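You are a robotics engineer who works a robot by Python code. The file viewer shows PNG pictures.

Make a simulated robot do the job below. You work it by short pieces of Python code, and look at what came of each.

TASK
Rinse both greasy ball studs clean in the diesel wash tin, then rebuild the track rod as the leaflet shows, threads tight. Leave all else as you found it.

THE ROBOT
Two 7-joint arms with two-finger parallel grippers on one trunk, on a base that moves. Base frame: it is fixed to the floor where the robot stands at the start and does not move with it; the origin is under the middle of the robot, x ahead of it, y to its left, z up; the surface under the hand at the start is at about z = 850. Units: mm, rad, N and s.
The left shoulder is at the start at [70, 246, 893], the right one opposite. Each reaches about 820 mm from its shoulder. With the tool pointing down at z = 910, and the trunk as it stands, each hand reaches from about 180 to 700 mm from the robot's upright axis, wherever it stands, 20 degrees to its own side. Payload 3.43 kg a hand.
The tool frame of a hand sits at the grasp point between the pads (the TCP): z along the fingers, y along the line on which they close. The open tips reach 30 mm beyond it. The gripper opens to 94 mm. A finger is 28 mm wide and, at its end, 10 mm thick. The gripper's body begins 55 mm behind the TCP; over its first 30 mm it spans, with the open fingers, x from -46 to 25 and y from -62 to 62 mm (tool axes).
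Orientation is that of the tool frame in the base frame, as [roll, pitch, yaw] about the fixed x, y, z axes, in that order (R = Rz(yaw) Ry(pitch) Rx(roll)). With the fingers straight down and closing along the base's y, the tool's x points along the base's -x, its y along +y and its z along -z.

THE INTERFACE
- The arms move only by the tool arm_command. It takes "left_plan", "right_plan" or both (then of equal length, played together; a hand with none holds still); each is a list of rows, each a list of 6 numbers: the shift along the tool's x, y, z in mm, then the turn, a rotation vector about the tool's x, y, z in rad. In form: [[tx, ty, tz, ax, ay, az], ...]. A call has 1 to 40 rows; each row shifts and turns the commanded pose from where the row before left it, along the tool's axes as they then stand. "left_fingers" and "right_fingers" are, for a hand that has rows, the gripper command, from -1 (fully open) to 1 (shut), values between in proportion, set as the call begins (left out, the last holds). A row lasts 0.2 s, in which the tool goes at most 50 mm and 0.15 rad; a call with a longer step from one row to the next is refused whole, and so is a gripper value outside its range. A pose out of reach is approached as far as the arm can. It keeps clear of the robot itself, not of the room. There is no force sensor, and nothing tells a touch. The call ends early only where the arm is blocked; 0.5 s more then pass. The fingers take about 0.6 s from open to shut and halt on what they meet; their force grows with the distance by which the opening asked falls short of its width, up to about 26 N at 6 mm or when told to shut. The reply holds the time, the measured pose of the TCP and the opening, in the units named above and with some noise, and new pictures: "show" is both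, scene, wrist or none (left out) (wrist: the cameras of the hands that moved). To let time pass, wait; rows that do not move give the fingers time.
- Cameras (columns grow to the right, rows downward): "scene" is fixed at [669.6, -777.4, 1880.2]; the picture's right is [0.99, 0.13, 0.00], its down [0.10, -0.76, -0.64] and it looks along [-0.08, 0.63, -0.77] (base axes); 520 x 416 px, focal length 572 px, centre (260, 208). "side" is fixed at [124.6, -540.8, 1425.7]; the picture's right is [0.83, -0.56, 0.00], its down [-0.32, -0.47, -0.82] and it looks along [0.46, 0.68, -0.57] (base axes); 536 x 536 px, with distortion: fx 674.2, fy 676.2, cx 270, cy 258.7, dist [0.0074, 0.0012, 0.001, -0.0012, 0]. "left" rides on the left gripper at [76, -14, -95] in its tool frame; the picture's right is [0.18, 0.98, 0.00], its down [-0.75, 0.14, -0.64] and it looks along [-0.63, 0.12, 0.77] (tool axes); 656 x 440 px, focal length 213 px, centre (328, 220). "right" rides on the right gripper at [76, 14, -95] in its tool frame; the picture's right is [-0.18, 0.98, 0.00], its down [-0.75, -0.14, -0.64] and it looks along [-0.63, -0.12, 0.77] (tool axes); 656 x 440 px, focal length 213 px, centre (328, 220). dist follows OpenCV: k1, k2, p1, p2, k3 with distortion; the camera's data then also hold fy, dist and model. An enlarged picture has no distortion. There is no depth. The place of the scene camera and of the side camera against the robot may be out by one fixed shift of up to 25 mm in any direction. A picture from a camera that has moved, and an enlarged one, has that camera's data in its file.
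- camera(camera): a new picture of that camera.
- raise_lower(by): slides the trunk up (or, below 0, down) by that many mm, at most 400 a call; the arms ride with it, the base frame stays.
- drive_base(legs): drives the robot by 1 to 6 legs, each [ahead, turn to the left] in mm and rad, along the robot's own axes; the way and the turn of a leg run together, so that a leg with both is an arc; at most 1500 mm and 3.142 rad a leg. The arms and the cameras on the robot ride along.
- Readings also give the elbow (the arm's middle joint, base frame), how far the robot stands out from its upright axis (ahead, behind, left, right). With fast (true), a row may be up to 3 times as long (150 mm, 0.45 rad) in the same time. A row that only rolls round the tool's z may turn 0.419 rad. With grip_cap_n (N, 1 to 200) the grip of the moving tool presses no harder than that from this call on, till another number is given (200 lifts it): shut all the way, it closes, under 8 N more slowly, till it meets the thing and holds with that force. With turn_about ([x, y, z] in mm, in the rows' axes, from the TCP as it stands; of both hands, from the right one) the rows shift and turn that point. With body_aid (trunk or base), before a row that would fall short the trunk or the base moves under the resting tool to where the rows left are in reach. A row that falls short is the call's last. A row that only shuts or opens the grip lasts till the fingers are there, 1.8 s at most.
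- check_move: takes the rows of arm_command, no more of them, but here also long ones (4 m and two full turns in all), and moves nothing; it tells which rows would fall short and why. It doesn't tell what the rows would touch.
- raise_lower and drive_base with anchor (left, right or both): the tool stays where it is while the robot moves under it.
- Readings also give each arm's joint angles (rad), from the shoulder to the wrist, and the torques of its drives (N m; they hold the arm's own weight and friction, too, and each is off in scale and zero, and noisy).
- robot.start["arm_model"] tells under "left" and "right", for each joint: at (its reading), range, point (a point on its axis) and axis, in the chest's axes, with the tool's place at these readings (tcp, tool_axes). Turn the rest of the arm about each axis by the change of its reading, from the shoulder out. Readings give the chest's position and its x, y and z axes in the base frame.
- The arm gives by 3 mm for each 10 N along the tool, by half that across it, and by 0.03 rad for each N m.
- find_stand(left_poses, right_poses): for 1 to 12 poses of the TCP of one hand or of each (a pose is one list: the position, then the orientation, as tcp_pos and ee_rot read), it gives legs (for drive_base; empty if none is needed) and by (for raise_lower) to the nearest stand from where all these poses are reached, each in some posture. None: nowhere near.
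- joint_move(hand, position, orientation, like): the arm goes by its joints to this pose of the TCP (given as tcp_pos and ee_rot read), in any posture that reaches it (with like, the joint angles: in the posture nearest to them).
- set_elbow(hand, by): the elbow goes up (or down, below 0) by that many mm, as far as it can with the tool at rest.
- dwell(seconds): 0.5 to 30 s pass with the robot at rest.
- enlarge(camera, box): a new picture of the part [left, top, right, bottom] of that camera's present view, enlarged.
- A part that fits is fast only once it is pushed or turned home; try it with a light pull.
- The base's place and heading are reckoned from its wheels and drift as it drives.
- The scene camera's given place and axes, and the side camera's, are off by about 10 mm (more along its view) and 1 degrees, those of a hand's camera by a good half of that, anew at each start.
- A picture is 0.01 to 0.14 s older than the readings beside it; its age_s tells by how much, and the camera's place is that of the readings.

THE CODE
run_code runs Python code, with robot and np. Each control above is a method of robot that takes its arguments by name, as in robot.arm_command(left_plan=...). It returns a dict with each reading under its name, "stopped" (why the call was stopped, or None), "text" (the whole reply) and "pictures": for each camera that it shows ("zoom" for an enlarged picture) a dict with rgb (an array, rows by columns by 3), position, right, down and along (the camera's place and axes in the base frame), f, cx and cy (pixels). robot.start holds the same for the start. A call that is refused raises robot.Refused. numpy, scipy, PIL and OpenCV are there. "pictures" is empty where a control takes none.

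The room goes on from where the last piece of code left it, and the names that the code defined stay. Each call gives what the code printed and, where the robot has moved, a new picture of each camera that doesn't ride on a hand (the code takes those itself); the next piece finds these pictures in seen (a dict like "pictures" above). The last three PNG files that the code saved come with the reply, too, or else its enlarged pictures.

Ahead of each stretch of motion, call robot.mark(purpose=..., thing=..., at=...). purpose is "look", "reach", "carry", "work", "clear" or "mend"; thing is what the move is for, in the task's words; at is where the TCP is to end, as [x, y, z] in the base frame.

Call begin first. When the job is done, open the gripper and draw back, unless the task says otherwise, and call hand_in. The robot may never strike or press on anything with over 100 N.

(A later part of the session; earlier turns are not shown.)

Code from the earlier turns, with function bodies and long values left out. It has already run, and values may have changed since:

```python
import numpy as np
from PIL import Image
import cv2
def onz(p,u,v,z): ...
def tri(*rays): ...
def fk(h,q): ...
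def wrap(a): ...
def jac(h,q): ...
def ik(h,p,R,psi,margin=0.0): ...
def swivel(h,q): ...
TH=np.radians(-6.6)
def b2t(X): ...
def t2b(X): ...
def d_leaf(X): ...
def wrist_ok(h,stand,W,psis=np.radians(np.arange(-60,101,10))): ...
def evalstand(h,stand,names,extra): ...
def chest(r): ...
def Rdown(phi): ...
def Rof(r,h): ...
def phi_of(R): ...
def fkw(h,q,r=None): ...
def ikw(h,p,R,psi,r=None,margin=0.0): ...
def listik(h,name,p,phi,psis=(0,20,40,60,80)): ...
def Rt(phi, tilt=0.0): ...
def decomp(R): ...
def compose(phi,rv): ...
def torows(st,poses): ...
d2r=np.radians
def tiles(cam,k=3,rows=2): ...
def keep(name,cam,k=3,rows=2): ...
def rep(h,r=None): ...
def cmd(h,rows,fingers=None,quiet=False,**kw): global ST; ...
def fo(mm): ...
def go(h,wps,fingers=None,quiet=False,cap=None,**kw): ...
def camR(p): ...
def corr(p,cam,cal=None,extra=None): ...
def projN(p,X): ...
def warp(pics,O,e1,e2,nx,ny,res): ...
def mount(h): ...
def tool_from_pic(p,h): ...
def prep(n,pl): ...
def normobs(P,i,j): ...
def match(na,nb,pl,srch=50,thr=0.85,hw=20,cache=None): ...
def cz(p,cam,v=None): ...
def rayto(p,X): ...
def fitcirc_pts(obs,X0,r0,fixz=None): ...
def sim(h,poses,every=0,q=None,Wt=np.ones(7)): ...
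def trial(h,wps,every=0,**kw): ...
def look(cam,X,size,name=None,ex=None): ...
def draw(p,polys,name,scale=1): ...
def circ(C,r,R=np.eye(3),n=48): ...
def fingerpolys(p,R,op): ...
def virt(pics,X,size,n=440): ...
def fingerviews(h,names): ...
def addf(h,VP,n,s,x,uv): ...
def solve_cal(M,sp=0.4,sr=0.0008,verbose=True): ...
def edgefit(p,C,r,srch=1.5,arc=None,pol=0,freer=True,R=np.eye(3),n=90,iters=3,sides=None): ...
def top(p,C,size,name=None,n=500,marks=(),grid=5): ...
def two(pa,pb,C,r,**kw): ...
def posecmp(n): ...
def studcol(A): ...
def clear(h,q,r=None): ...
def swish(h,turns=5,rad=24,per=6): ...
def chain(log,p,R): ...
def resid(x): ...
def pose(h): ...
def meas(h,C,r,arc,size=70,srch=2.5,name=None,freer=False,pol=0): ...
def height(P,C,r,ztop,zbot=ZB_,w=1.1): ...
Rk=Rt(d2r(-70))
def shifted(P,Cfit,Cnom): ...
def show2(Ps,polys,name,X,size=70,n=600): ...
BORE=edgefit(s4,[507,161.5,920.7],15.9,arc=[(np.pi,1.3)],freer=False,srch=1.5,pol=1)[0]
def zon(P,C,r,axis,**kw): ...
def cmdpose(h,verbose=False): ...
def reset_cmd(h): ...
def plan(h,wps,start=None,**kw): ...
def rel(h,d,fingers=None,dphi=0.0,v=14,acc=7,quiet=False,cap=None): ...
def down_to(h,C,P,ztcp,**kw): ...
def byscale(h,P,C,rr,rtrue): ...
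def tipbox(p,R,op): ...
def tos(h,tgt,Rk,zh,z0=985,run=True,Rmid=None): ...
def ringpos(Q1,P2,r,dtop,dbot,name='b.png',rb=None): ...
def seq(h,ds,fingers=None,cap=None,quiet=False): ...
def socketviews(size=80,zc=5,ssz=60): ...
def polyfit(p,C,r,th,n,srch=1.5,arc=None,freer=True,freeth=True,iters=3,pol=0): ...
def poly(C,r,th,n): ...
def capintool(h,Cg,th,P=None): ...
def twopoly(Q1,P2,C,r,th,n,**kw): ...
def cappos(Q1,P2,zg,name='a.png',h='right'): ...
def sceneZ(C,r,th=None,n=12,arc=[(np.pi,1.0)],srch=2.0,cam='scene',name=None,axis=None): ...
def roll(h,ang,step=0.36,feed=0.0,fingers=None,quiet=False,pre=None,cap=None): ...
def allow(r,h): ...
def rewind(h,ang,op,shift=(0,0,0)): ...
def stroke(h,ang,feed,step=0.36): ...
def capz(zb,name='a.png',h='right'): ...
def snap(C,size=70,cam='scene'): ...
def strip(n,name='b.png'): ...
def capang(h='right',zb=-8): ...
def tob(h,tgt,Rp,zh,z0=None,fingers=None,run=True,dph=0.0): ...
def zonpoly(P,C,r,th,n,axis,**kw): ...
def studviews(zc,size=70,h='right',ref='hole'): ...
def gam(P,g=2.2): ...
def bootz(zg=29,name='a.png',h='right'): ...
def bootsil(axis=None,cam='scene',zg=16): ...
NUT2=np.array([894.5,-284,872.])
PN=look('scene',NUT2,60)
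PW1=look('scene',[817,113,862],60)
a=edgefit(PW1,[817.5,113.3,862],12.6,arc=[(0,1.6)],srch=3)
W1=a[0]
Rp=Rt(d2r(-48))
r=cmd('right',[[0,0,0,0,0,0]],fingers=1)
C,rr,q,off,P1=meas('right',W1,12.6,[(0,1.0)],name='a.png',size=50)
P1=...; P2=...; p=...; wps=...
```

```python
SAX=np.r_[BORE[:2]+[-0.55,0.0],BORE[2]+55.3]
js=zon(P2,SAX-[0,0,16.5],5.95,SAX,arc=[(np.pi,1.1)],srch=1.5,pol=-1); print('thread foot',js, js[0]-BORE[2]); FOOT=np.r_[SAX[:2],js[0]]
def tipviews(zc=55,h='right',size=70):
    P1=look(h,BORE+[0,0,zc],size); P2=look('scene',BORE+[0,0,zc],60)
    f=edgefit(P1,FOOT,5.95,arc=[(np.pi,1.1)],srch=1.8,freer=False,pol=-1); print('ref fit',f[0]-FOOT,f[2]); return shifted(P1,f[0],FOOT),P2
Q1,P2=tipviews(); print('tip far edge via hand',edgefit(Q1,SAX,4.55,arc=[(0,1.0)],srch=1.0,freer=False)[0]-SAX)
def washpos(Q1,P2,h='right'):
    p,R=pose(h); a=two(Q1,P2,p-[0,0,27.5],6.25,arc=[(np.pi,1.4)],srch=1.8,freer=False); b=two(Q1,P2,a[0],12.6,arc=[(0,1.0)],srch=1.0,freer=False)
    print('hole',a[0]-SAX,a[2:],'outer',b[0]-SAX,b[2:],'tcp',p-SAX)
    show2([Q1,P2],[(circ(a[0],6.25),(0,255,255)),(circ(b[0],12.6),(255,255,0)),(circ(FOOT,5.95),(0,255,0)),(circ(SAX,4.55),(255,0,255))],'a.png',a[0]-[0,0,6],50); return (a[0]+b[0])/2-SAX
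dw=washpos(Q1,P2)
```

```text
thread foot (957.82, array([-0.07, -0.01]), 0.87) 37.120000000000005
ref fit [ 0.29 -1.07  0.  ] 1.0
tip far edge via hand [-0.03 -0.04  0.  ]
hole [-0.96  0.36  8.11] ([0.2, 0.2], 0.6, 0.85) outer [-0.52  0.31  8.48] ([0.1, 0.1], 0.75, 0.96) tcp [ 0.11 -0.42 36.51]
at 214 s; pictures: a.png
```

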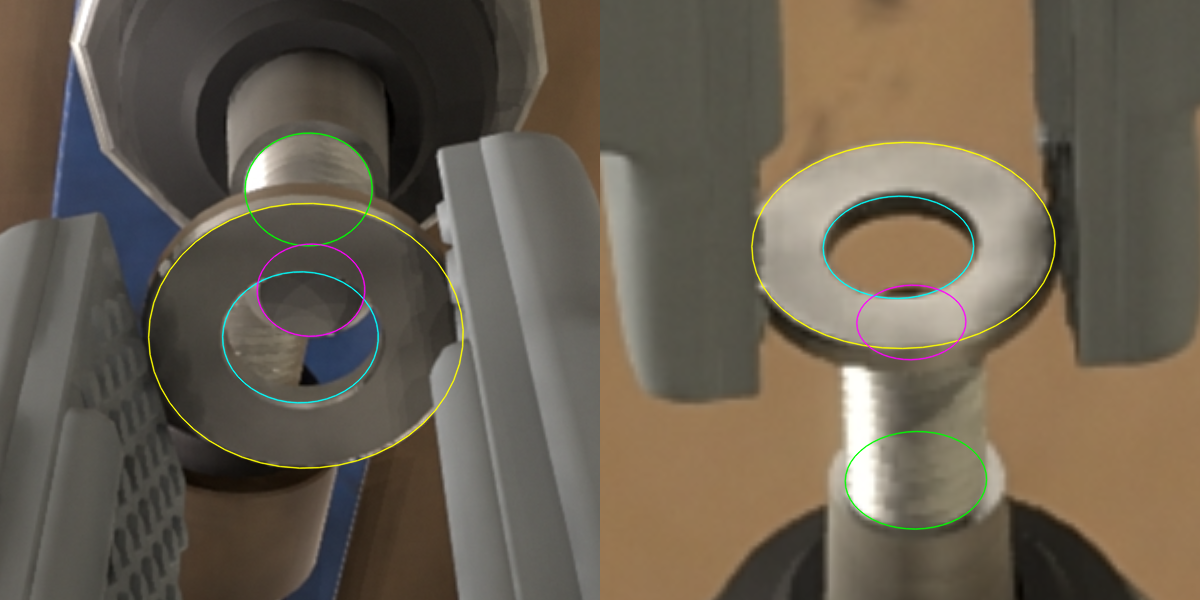

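```python
seq('right',[[0.6,-0.3,-2.5],[0,0,-3],[0,0,-2]])
def washpos(Q1,P2,h='right'):
    p,R=pose(h); b=two(Q1,P2,p-[0,0,28],12.6,arc=[(0,1.1)],srch=1.8,freer=False); a=two(Q1,P2,b[0],6.5,arc=[(np.pi,1.4)],srch=0.8,freer=False)
    print('hole',a[0]-SAX,a[2:],'outer',b[0]-SAX,b[2:],'tcp',p-SAX)
    show2([Q1,P2],[(circ(a[0],6.5),(0,255,255)),(circ(b[0],12.6),(255,255,0)),(circ(FOOT,5.95),(0,255,0)),(circ(SAX,4.55),(255,0,255))],'a.png',a[0]-[0,0,4],50); return (a[0]+b[0])/2-SAX
Q1,P2=tipviews(); dw=washpos(Q1,P2)
```

```text
t=215.3 right p=[ 507.8  161.7 1004.5] tab=[  92.8  249.3 1004.5] phi=-69.5 tilt=[-0.26  0.06] open=25.0 q=[ 2.48 -0.1   0.72  2.08  2.29  0.69 -0.21] psi=21 clr=(125, 390) chestz=1246.7 tq=[11.57  4.38  2.65 -4.24  0.    0.04 -0.12] stop=None
ref fit [0.65 0.31 0.  ] 0.9354838709677419
hole [-0.36 -0.37  0.54] ([0.0, 0.0], 0.88, 0.9) outer [-0.26 -0.34  0.37] ([0.0, 0.0], 0.81, 0.94) tcp [ 0.6  -0.91 27.58]
at 215 s; pictures: scene, side, a.png
```

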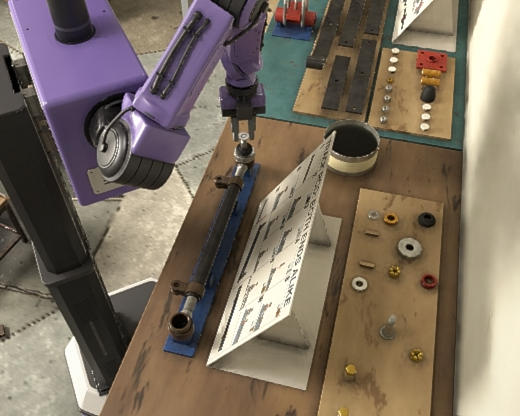

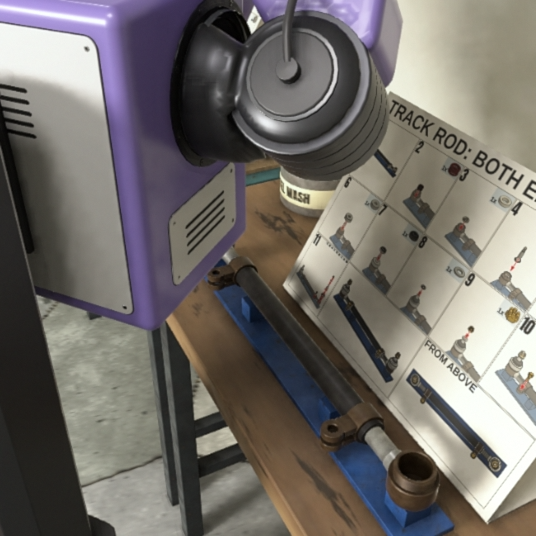

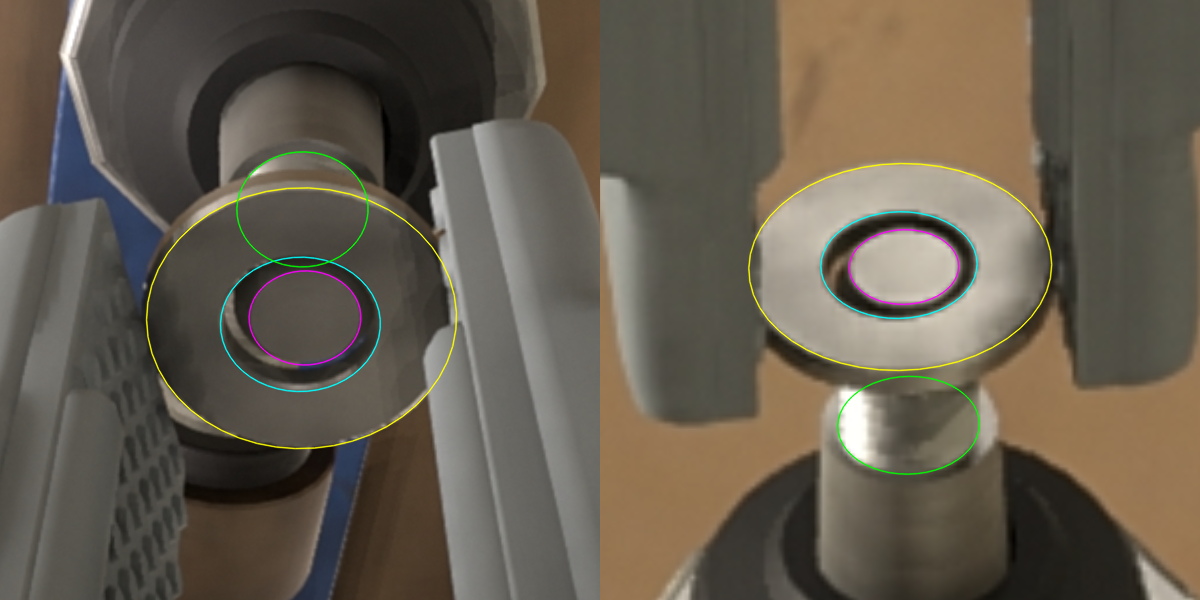

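```python
seq('right',[[0.35,0.45,-1.5],[0,0,-3.5],[0,0,-4.5],[0,0,-4],[0,0,-2.0]]); cmdpose('right',True)
P1=look('right',BORE+[0,0,42],70); P2=look('scene',BORE+[0,0,42],60); show2([P1,P2],[],'a.png',BORE+[0,0,42],55)
print(zon(P2,SAX-[0,0,15.5],12.6,SAX,arc=[(0.9,0.35),(-0.9,0.35)],srch=1.5))
robot.mark(purpose='clear',thing='washer',at=[507.2,162.2,1030])
cmd('right',[[0,0,0,0,0,0]],fingers=fo(38))
P1=look('right',BORE+[0,0,42],70); P2=look('scene',BORE+[0,0,42],60); show2([P1,P2],[],'b.png',BORE+[0,0,42],55)
print(zon(P2,SAX-[0,0,15.5],12.6,SAX,arc=[(1.0,0.5),(-1.0,0.5)],srch=1.5), 'shoulder',FOOT[2])
```

```text
t=216.6 right p=[507.5 161.9 989.4] tab=[ 92.5 249.4 989.4] phi=-69.6 tilt=[-0.26 -0.06] open=25.0 q=[ 2.44 -0.13  0.7   2.06  2.27  0.65 -0.18] psi=20 clr=(120, 390) chestz=1246.7 tq=[11.98  4.62  2.55 -3.58 -0.08 -0.13 -0.04] stop=None
actual-cmd [-0.45 -0.92 -1.75] [-0.62  2.31  6.1 ]
(961.8, array([-0.56, -0.09]), 0.8)
t=217.2 right p=[507.5 162.1 989.3] tab=[ 92.5 249.6 989.3] phi=-69.6 tilt=[-0.26 -0.06] open=37.9 q=[ 2.44 -0.13  0.7   2.06  2.27  0.65 -0.18] psi=20 clr=(120, 389) chestz=1246.7 tq=[12.41  4.31  2.74 -3.69  0.   -0.01 -0.06] stop=None
(960.98, array([-0.44, -0.07]), 0.82) shoulder 957.82
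at 217 s; pictures: scene, side, a.png, b.png
```

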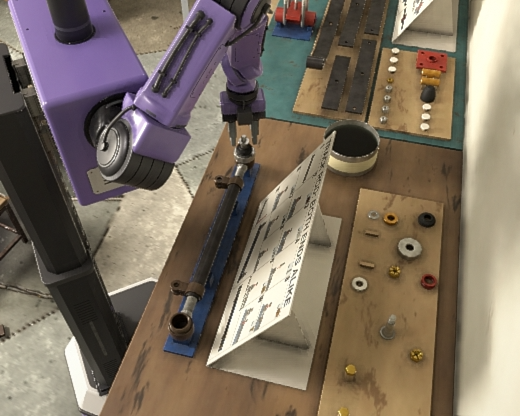

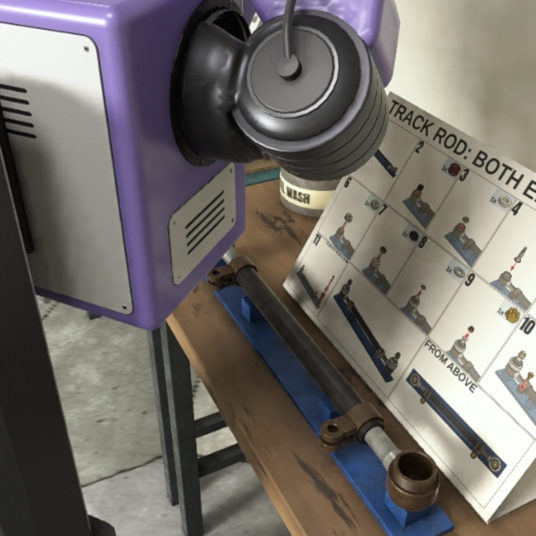

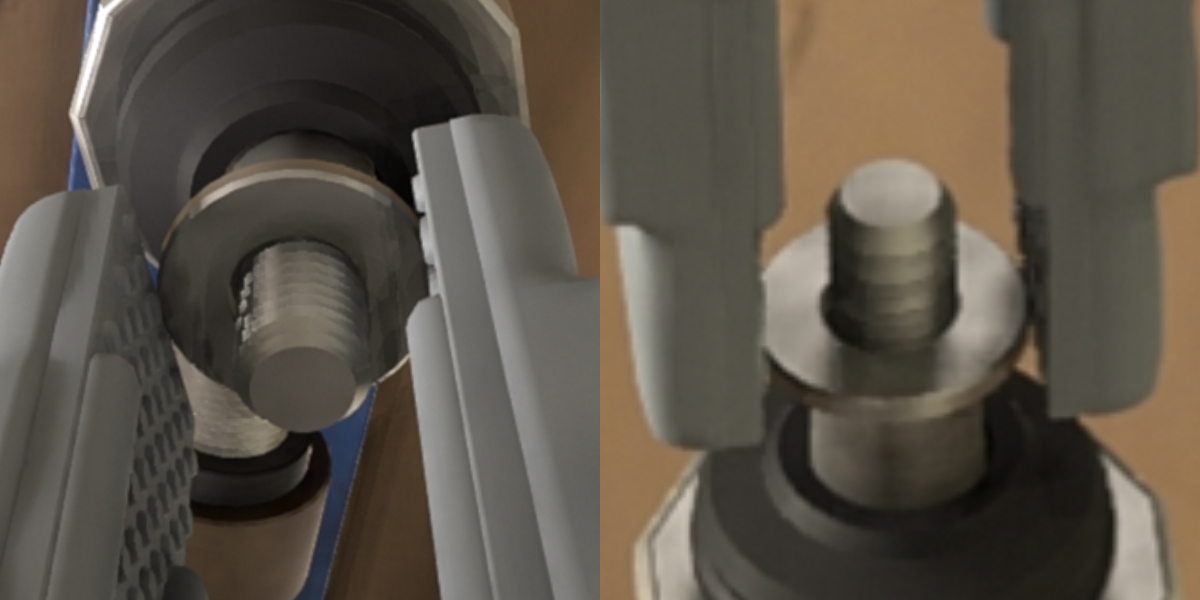

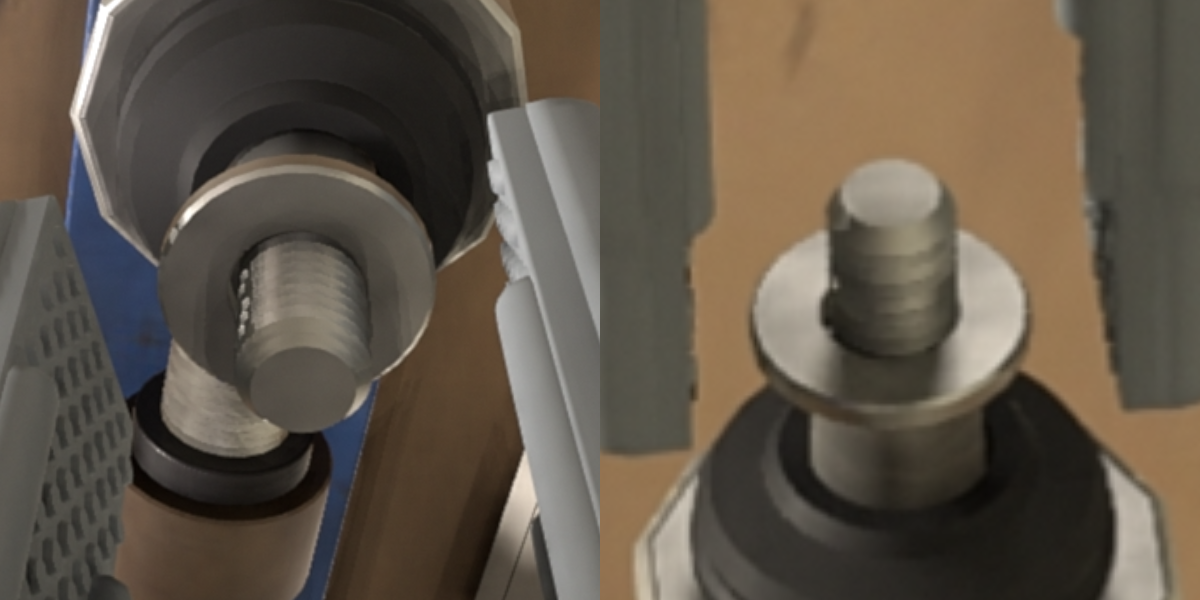

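```python
def nutfit(P,C,zb=860.5,r=9.5):
    c=[polyfit(P,np.r_[C[0]+dx,C[1]+dy,zb],r,d2r(a),6,arc=[(np.pi,1.35)],srch=1.5,freer=False) for a in range(0,60,10) for dx in (-1.2,1.2) for dy in (-1.2,1.2)]
    return max(c,key=lambda a:a[3])
c0=onz(virt([PN],NUT2-[0,0,4],45,500),270,236,874.5); print(c0)
nf=nutfit(PN,c0); print(nf,np.degrees(nf[2])%60)
show2([PN],[(poly(nf[0],9.5,nf[2],6),(0,255,255)),(poly(nf[0]+[0,0,9],9.5,nf[2],6),(0,255,0)),(circ(nf[0]+[0,0,14],9.3),(255,0,255))],'a.png',nf[0]+[0,0,7],40)
def flatphi(thb,n,want):
    """table phi nearest to want (deg) that closes on a flat with base normal thb"""
    per=360/n; f=np.degrees(thb-TH)-90; return want+((f-want+per/2)%per-per/2)
print(flatphi(nf[2],6,-62))
```

```text
[ 894.81 -285.67  874.5 ]
(array([ 895.31, -285.92,  860.5 ]), np.float64(9.5), np.float64(1.0725018615042266), 0.7692307692307693) 1.4498301841165215
-81.95016981588348
at 217 s; pictures: a.png
```

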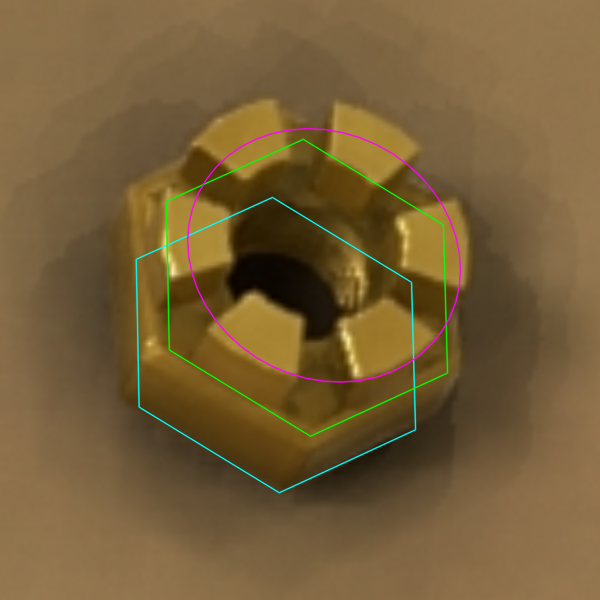

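```python
NUT2=np.array([894.6,-285.2,874.5])
robot.mark(purpose='reach',thing='castle nut for the left end',at=[NUT2[0],NUT2[1],892])
tob('right',NUT2,Rt(d2r(-82)),915,z0=1035,fingers=fo(36))
P1=look('right',NUT2-[0,0,5],45,'a.png'); print(pose('right')[0],tool_from_pic(P1['raw'],'right')[0])
```

```text
sim 22 [ 528. -150.  915.] psi 35 [ 2.23  1.04  0.03  1.3   2.05  0.98 -1.6 ] (107, 14) err 0.0
  worst clear [55, 14] limit margin 0.3
  23 rows; every row is in reach
t=222.3 right p=[ 893.3 -283.9  912.1] tab=[ 527.  -149.1  912.1] phi=-81.7 tilt=[0.21 0.11] open=35.9 q=[ 2.23  1.04  0.02  1.31  2.06  0.97 -1.61] psi=34 clr=(105, 15) chestz=1245.8 tq=[13.01 -8.36  4.47 -3.71 -0.08 -0.08 -0.01] stop=None
[ 893.35 -284.19  912.09] [ 893.47 -284.74  911.85]
at 222 s; pictures: scene, side, a.png
```

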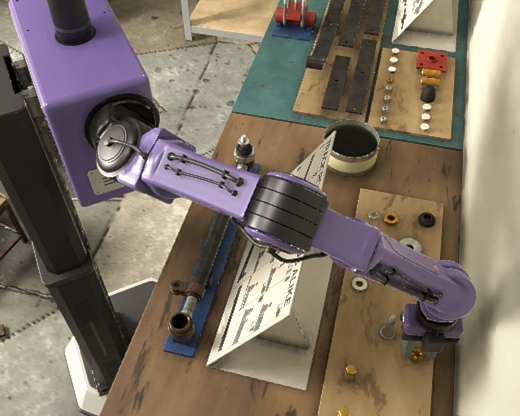

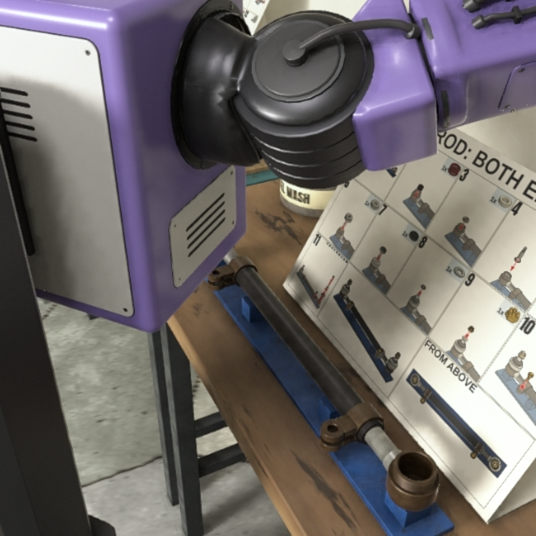

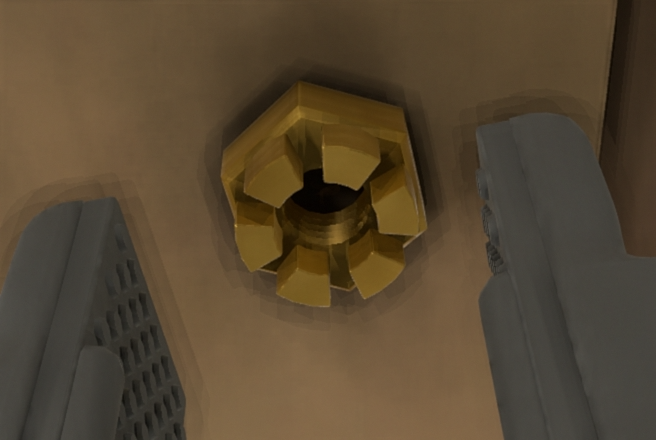

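```python
Pg=gam(P1,2.0)
c=[polyfit(Pg,np.r_[894+dx,-285+dy,861],10.5,d2r(1.4),6,arc=[(np.pi,1.45)],srch=1.5,freer=True) for dx in (-1,0,1) for dy in (-1,0,1)]
hb=max(c,key=lambda a:a[3]); print(hb,np.degrees(hb[2]))
def crownfit(P,C,th,ro=10.0,ri=5.5,srch=1.0,sel=None):
    img=cv2.GaussianBlur(P['rgb'].astype(np.float32),(0,0),1.0); C=np.array(C,float); away=C-P['position']; a0=np.arctan2(away[1],away[0])
    arcs=[(wrap(th+k*np.pi/3-a0),0.27) for k in range(6)]
    return edgefit(P,C,ro,arc=[a for a in arcs if abs(a[0])<1.75],srch=srch,n=200)
ct=onz(P1,325,222,874.5); cf=crownfit(Pg,ct,hb[2]); print(cf)
o,d=rayto(P1,cf[0]); t=(hb[0][:2]-o[:2])@d[:2]/(d[:2]@d[:2]); print('crown',o+d*t,cf[1]*t/np.linalg.norm(cf[0]-o))
draw(Pg,[(poly(*hb[:3],6),(0,255,255)),(circ(cf[0],cf[1]),(255,0,255))],'a.png',2)
Image.fromarray(top(Pg,cf[0],30,n=600,marks=[(cf[0],cf[1]),(cf[0],5.6)])).save('b.png')
```

```text
(array([ 894.51, -284.11,  861.  ]), np.float64(10.954376153791952), np.float64(0.08148646305559569), 0.9636363636363636) 4.668830420534339
(array([ 894.55, -283.64,  874.5 ]), np.float64(10.32963504385038), 1.0)
crown [ 894.48 -284.1   873.69] 10.396161369887274
at 222 s; pictures: a.png, b.png
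```

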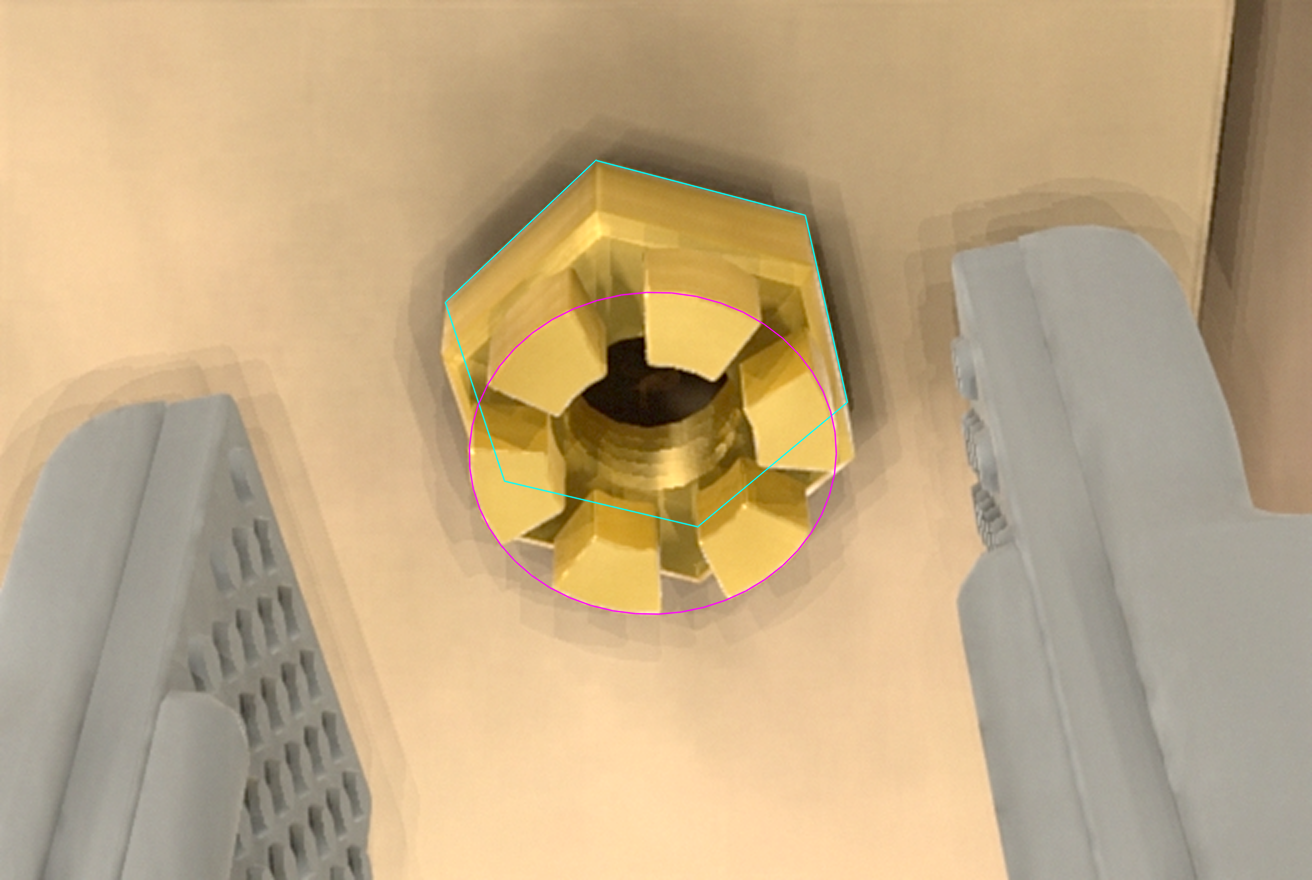

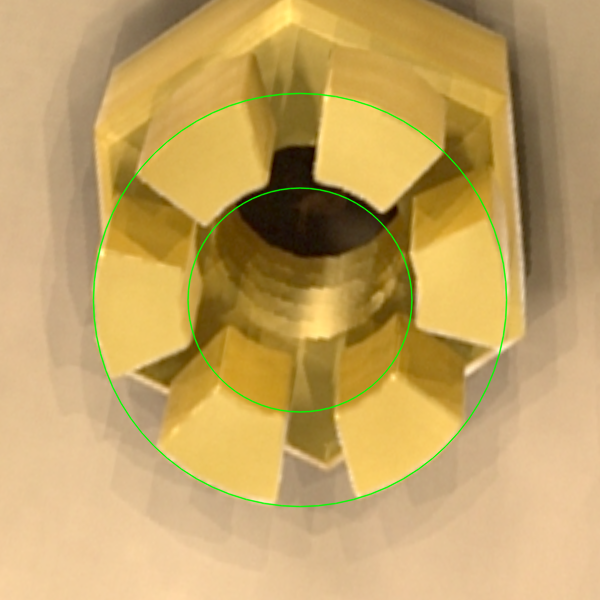

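```python
down_to('right',hb[0],P1,891.0,dphi=d2r(3.0),v=9)
def nutintool(h,Cb,th):
    P=look(h,Cb+[0,0,7],45); Pg=gam(P,2.0); pp,Rr=tool_from_pic(P['raw'],h); o=np.array(P['position']); pa=pose(h)[0]
    c=[polyfit(Pg,Cb+[dx,dy,0],11.0,th,6,arc=[(np.pi,1.45)],srch=1.2,freer=True) for dx in (-1,0,1) for dy in (-1,0,1)]; hb=max(c,key=lambda a:a[3])
    cf=crownfit(Pg,hb[0]+[0,0,12.7],hb[2],10.4)
    C2=hb[0]+(hb[0]-o)*(pa[2]-pp[2])/(o[2]-Cb[2])
    print('hex in tool',(C2-pp)@Rr,round(hb[1],2),round(hb[3],2),'by scale',byscale(h,P,hb[0],hb[1],11.0),'crown',(cf[0]-pp)@Rr,round(cf[1],2),round(cf[2],2),byscale(h,P,cf[0],cf[1],10.45),'angle',round(np.degrees((hb[2]-decomp(Rr)[0]-np.pi/2+np.pi/6)%(np.pi/3)-np.pi/6),1))
    draw(Pg,[(poly(*hb[:3],6),(0,255,255)),(circ(cf[0],cf[1]),(255,0,255))],'a.png'); return (C2-pp)@Rr
off=nutintool('right',hb[0],hb[2])
```

```text
move [  1.02   0.51 -21.09]
t=223.5 right p=[ 898.  -284.7  892.3] tab=[ 531.7 -149.3  892.3] phi=-78.8 tilt=[-0.09  0.06] open=35.9 q=[ 2.11  1.04  0.1   1.25  2.08  0.95 -1.67] psi=34 clr=(97, 11) chestz=1245.8 tq=[13.26 -7.47  4.25 -4.03  0.01 -0.13 -0.14] stop=None
hex in tool [ 0.15 -1.98 31.19] 10.97 0.95 by scale [ 0.05 -2.   31.35] crown [ 0.27 -1.94 18.31] 10.46 0.92 [ 0.33 -1.93 18.22] angle -0.2
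at 223 s; pictures: scene, side, a.png
```

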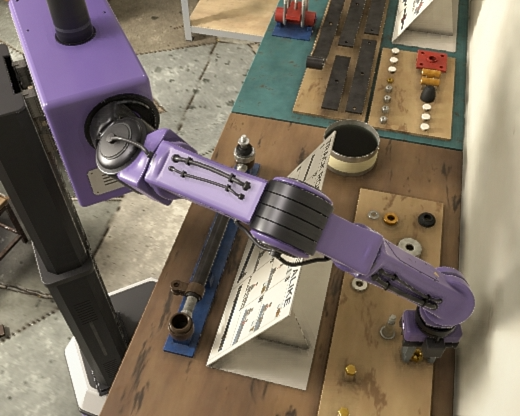

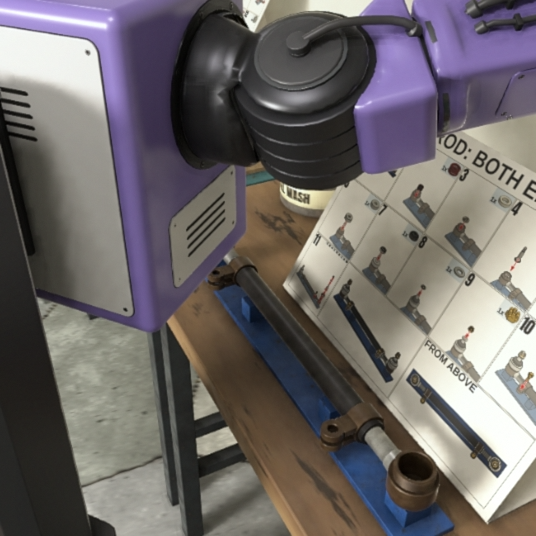

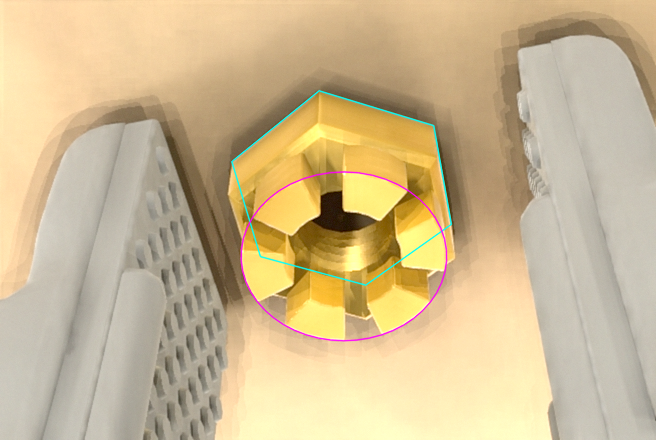

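```python
cmd('right',[[0.1,-2.0,0.4,0,0,0]],quiet=True)
r=cmd('right',[[0,0,0,0,0,0]],fingers=1); off=nutintool('right',hb[0],hb[2])
robot.mark(purpose='carry',thing='castle nut onto the left stud',at=[506.6,162.2,1005])
tos('right',SAX+[0.3,0,0],Rk,1014.5)
P1=look('right',BORE+[0,0,60],70); P2=look('scene',BORE+[0,0,60],60); show2([gam(P1,1.3),gam(P2,1.3)],[],'b.png',BORE+[0,0,60],60)
```

```text
t=224.5 right p=[ 895.  -284.6  890.5] tab=[ 528.7 -149.6  890.5] phi=-78.8 tilt=[0.03 0.06] open=24.1 q=[ 2.12  1.04  0.09  1.26  2.07  0.94 -1.66] psi=34 clr=(96, 13) chestz=1245.8 tq=[13.03 -7.78  4.   -4.54  0.05  0.01 -0.04] stop=None
hex in tool [-1.46  0.11 30.33] 11.74 0.96 by scale [ 3.32  0.94 22.83] crown [-0.44  0.16 17.51] 10.36 0.87 [-1.06  0.06 18.38] angle -0.2
  sim 22 [  92.  250. 1014.] psi 21 [ 2.49 -0.07  0.74  2.08  2.28  0.73 -0.22] (129, 389) err 0.0
  worst clear [52, 14] limit margin 0.33
  23 rows; every row is in reach
t=229.8 right p=[ 507.2  162.3 1013.5] tab=[  92.1  249.8 1013.5] phi=-69.9 tilt=[-0.21 -0.06] open=24.1 q=[ 2.48 -0.07  0.74  2.07  2.26  0.73 -0.2 ] psi=22 clr=(129, 386) chestz=1247.5 tq=[11.56  4.35  2.59 -3.96 -0.01  0.03 -0.11] stop=None
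at 230 s; pictures: scene, side, a.png, b.png
```

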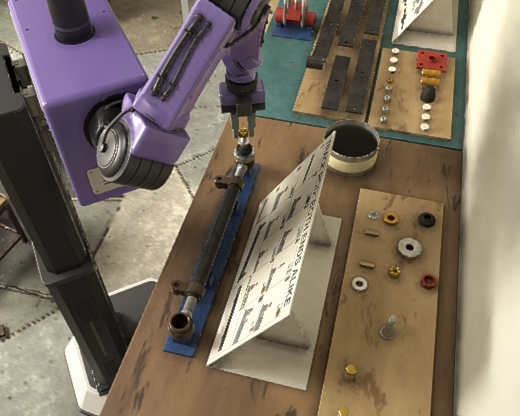

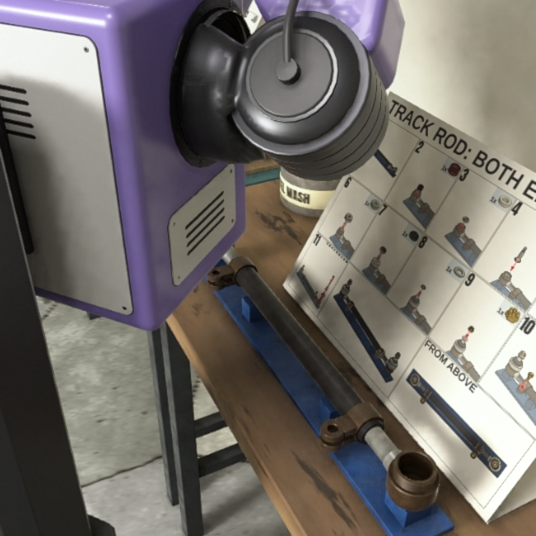

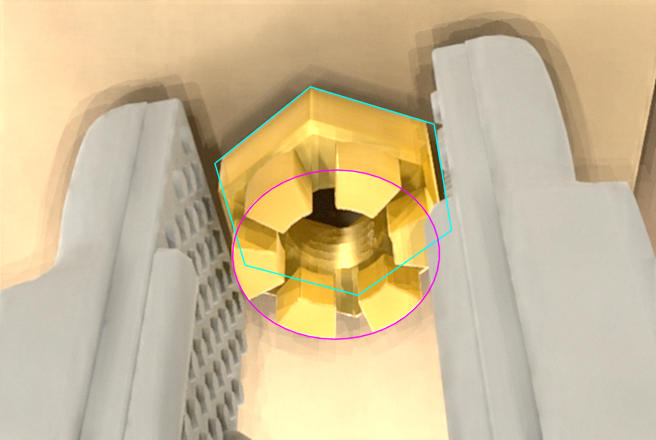

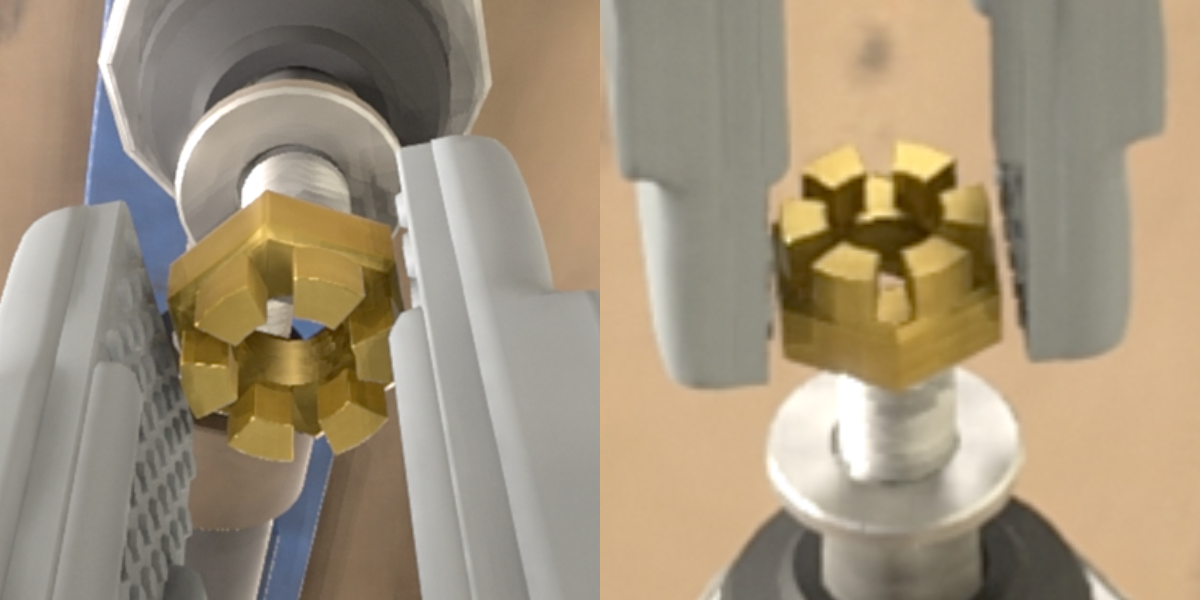

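```python
a=edgefit(P2,SAX+[-0.44,-0.07,-15.0],12.6,arc=[(1.5,0.6),(-1.5,0.6),(np.pi,0.6)],srch=0.8); print(a[0]-SAX,a[1:])
WREF=SAX+[-0.44,-0.07,-15.3]
def nutviews(zc=58,h='right'):
    P1=look(h,BORE+[0,0,zc],70); P2=look('scene',BORE+[0,0,zc],60)
    f=edgefit(P1,WREF-[0,0,2.0],12.6,arc=[(np.pi,1.2)],srch=1.6,freer=False,pol=-1); print('ref fit',f[0]-WREF+[0,0,2.0],f[2]); return shifted(P1,f[0],WREF-[0,0,2.0]),P2
def nutpos(Q1,P2,h='right',name='a.png'):
    p,R=pose(h); th=decomp(R)[0]+np.pi/2; C=p-[0,0,18]; G1,G2=gam(Q1,1.5),gam(P2,1.5)
    for it in range(3):
        a=crownfit(G1,C,th,10.4,srch=1.5); b=crownfit(G2,C,th,10.4,srch=1.5); C,e=tri(rayto(Q1,a[0]),rayto(P2,b[0]))
    hb=twopoly(G1,G2,C-[0,0,12.7],11.0,th,6,arc=[(np.pi,0.95)],srch=1.0)
    print('crown',C-SAX,e,np.round([a[1],b[1],a[2],b[2]],2),'hex',hb[0]-SAX,hb[1:],'tcp',p-SAX)
    show2([G1,G2],[(circ(C,10.4),(255,0,255)),(poly(hb[0],11,th,6),(0,255,255)),(circ(WREF,12.6),(0,255,0)),(circ(WREF+[0.44,0.07,0],5.95),(0,255,0))],name,C-[0,0,15],55); return C-SAX,hb[0]-SAX
Q1,P2=nutviews(); cr,hx=nutpos(Q1,P2)
```

```text
[ -0.46  -0.83 -15.  ] (np.float64(12.891444631266873), 0.6470588235294118)
ref fit [0.39 1.67 0.  ] 0.8823529411764706
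crown [ 0.42 -1.87 16.24] [0.0, 0.0] [11.74 10.98  0.62  0.54] hex [-0.61 -1.43  5.06] ([0.1, 0.1], 1.0, 0.57) tcp [ 0.07  0.65 37.  ]
at 230 s; pictures: a.png
```

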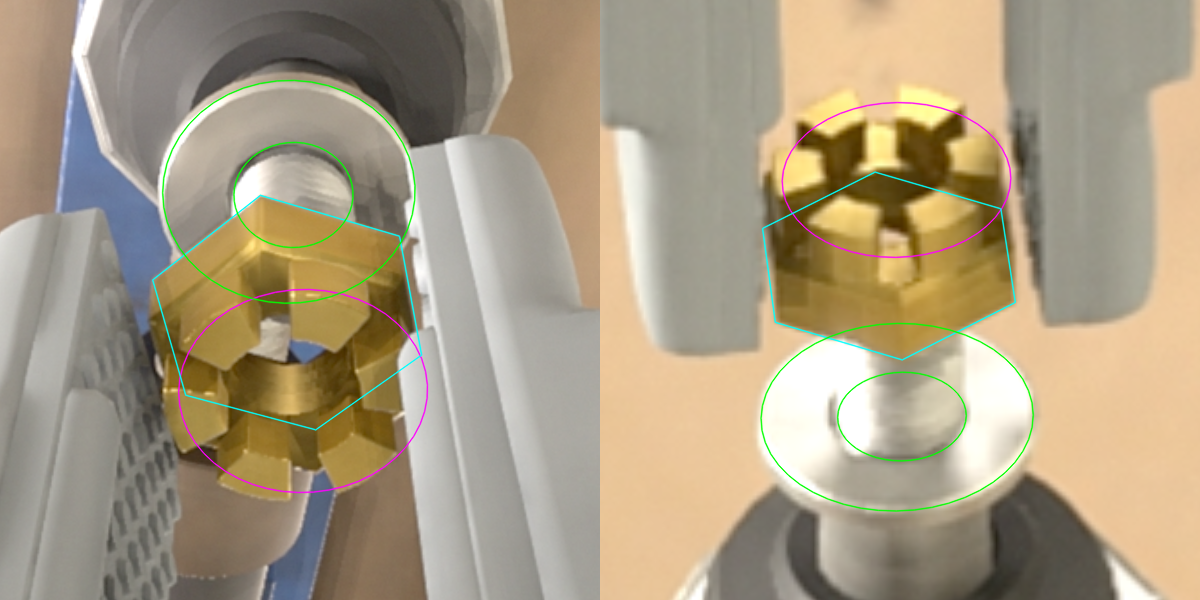

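```python
def crownfit(P,C,th,ro=10.42,srch=1.0,freer=False):
    C=np.array(C,float); away=C-P['position']; a0=np.arctan2(away[1],away[0])
    arcs=[(wrap(th+k*np.pi/3-a0),0.25) for k in range(6)]
    return edgefit(P,C,ro,arc=[a for a in arcs if abs(a[0])<1.0],srch=srch,n=200,freer=freer)
WREF=SAX+[-0.44,-0.2,-15.2]
def nutviews(zc=58,h='right'):
    P1=look(h,BORE+[0,0,zc],70); P2=look('scene',BORE+[0,0,zc],60)
    f=edgefit(P1,WREF,6.5,arc=[(np.pi,1.2)],srch=1.3,freer=False,pol=1); print('ref fit',f[0]-WREF,f[2]); return shifted(P1,f[0],WREF),P2
def nutpos(Q1,P2,h='right',name='a.png',zg=31.5):
    p,R=pose(h); th=decomp(R)[0]+np.pi/2; G1,G2=gam(Q1,1.3),P2
    hb=twopoly(G1,G2,p-[0,0,zg],11.0,th,6,arc=[(np.pi,0.95)],srch=1.8); C=hb[0]+[0,0,12.7]
    for it in range(3):
        a=crownfit(G1,C,th,srch=1.0); b=crownfit(G2,C,th,srch=1.0); C,e=tri(rayto(Q1,a[0]),rayto(P2,b[0]))
    print('crown',C-SAX,e,np.round([a[2],b[2]],2),'hex',hb[0]-SAX,hb[1:],'tcp',p-SAX)
    show2([G1,G2],[(circ(C,10.42),(255,0,255)),(poly(hb[0],11,th,6),(0,255,255)),(circ(WREF,12.6),(0,255,0)),(circ(WREF,6.5),(0,255,0))],name,C-[0,0,15],55); return C-SAX,hb[0]-SAX
Q1,P2=nutviews(); cr,hx=nutpos(Q1,P2)
```

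```text
ref fit [0.46 1.12 0.  ] 0.9117647058823529
crown [-0.57 -1.26 17.48] [0.1, 0.1] [1.  0.9] hex [-0.71 -1.07  4.66] ([0.1, 0.1], 0.91, 0.65) tcp [ 0.07  0.65 37.  ]
at 230 s; pictures: a.png
```

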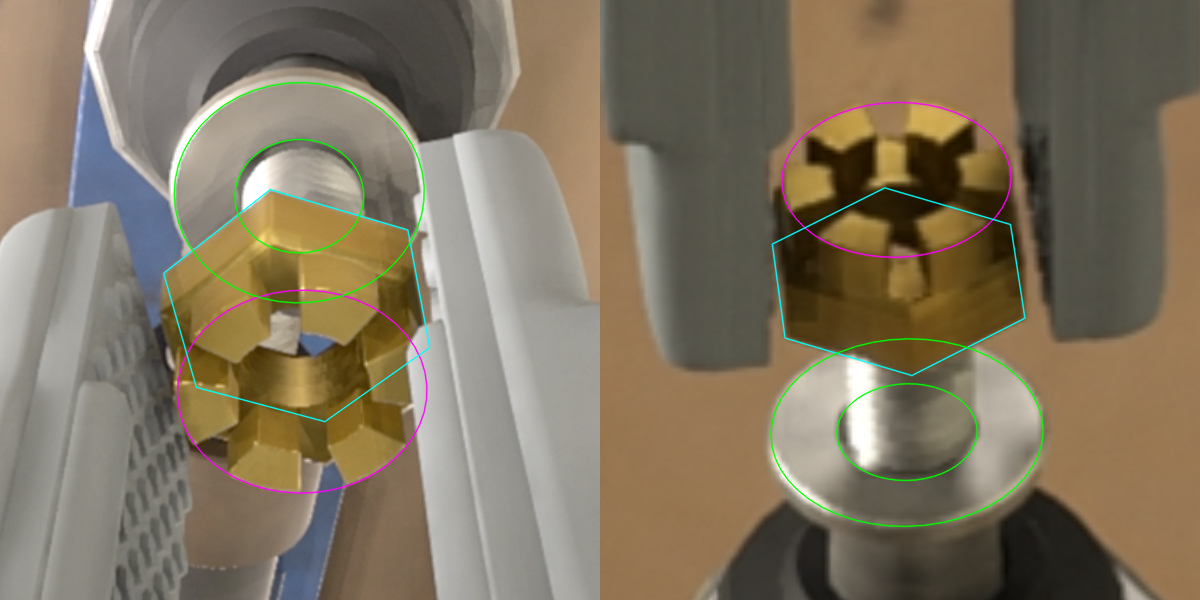

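```python
seq('right',[[0.6,0.9,-1.5],[0,0,-2.0],[0,0,-2.0],[0,0,-1.5]]); cmdpose('right',True)
Q1,P2=nutviews(52); cr,hx=nutpos(Q1,P2,zg=32)
```

```text
t=231.1 right p=[ 508.6  162.5 1007.6] tab=[  93.5  250.2 1007.6] phi=-69.9 tilt=[-0.21 -0.06] open=24.1 q=[ 2.46 -0.08  0.73  2.07  2.25  0.72 -0.2 ] psi=22 clr=(127, 384) chestz=1247.5 tq=[12.16  5.1   2.82 -4.04 -0.14  0.1  -0.11] stop=None
actual-cmd [ 0.58 -0.13 -0.77] [-2.08  3.24  1.77]
ref fit [ 1.59 -0.74  0.  ] 0.8529411764705882
crown [ 0.53 -0.48 10.58] [0.2, 0.2] [1.   0.87] hex [ 0.45 -0.14 -2.3 ] ([0.2, 0.2], 0.83, 0.81) tcp [ 1.49  0.77 30.73]
at 231 s; pictures: scene, side, a.png
```

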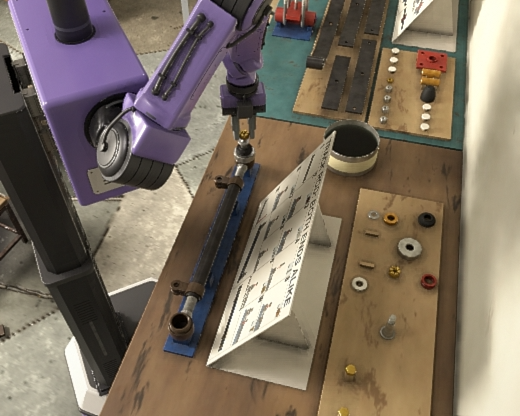

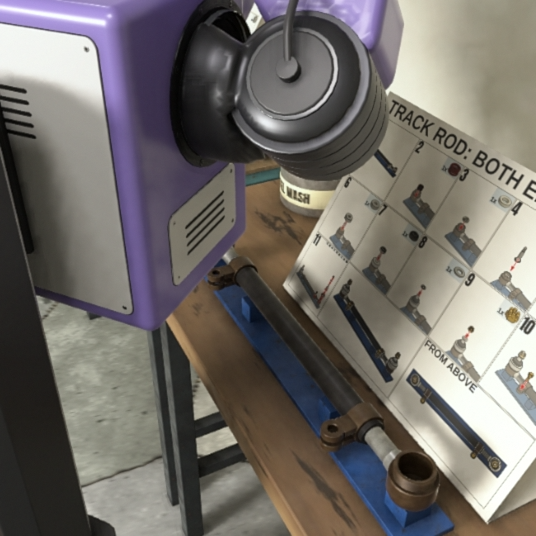

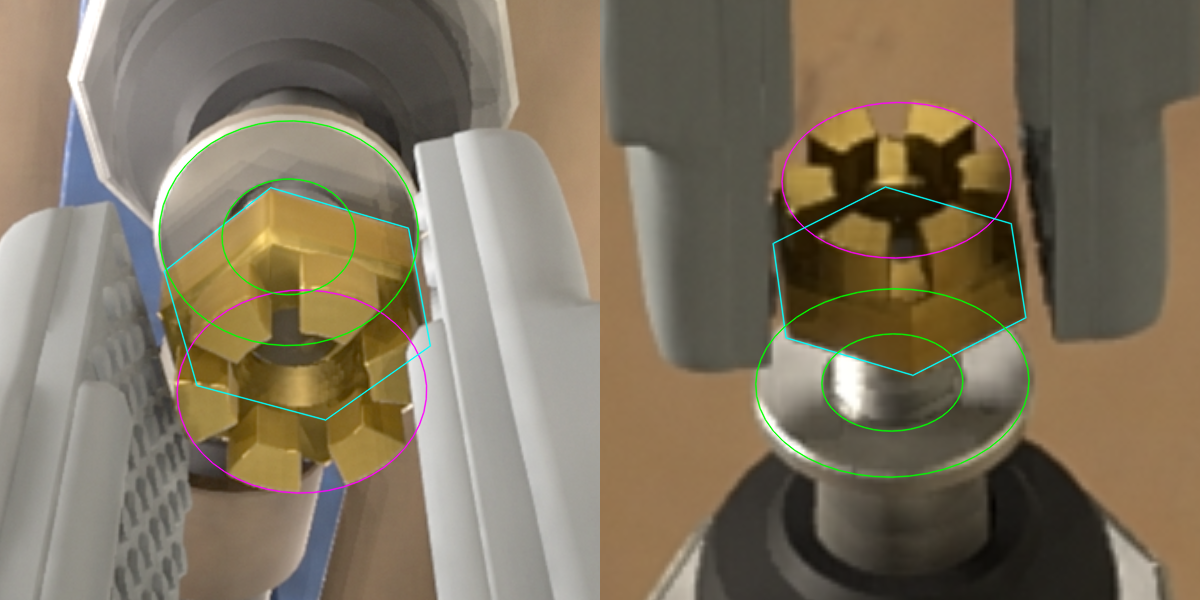

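```python
seq('right',[[-0.45,0.15,-1.5],[0,0,-2.0]]); cmdpose('right',True)
def nutz(zg=19.8,name='a.png',h='right',cam='scene'):
    p,R=pose(h); P2=look(cam,np.r_[SAX[:2],p[2]-25],60); P1=look(h,np.r_[SAX[:2],p[2]-25],60); th=decomp(R)[0]+np.pi/2
    best=max((crownfit(P2,np.r_[SAX[:2],p[2]-zg+dz],th+da,srch=1.0) for dz in(-2,-1,0,1,2) for da in (0,np.pi/6)),key=lambda a:a[2])
    o,d=rayto(P2,best[0]); t=(SAX[:2]-o[:2])@d[:2]/(d[:2]@d[:2]); X=o+d*t
    print('crown',X-SAX,round(best[2],2),'tcp',p-SAX,'cmd',cmdpose(h)[0]-SAX); show2([gam(P1,1.3),P2],[(circ(X,10.42),(255,0,255))],name,X-[0,0,10],55); return X[2]-SAX[2]
nutz()
```

```text
t=231.8 right p=[ 507.4  163.5 1003.2] tab=[  92.2  251.  1003.2] phi=-70.0 tilt=[-0.21 -0.06] open=24.1 q=[ 2.45 -0.09  0.73  2.06  2.25  0.71 -0.19] psi=22 clr=(126, 384) chestz=1247.5 tq=[12.94  4.42  2.61 -3.69 -0.08 -0.13 -0.01] stop=None
actual-cmd [ 0.11  0.25 -1.03] [-2.59  3.21 -0.8 ]
crown [0.48 0.08 6.83] 0.97 tcp [ 0.59  1.29 26.96] cmd [ 0.47  1.05 27.99]
at 232 s; pictures: scene, side, a.png
```

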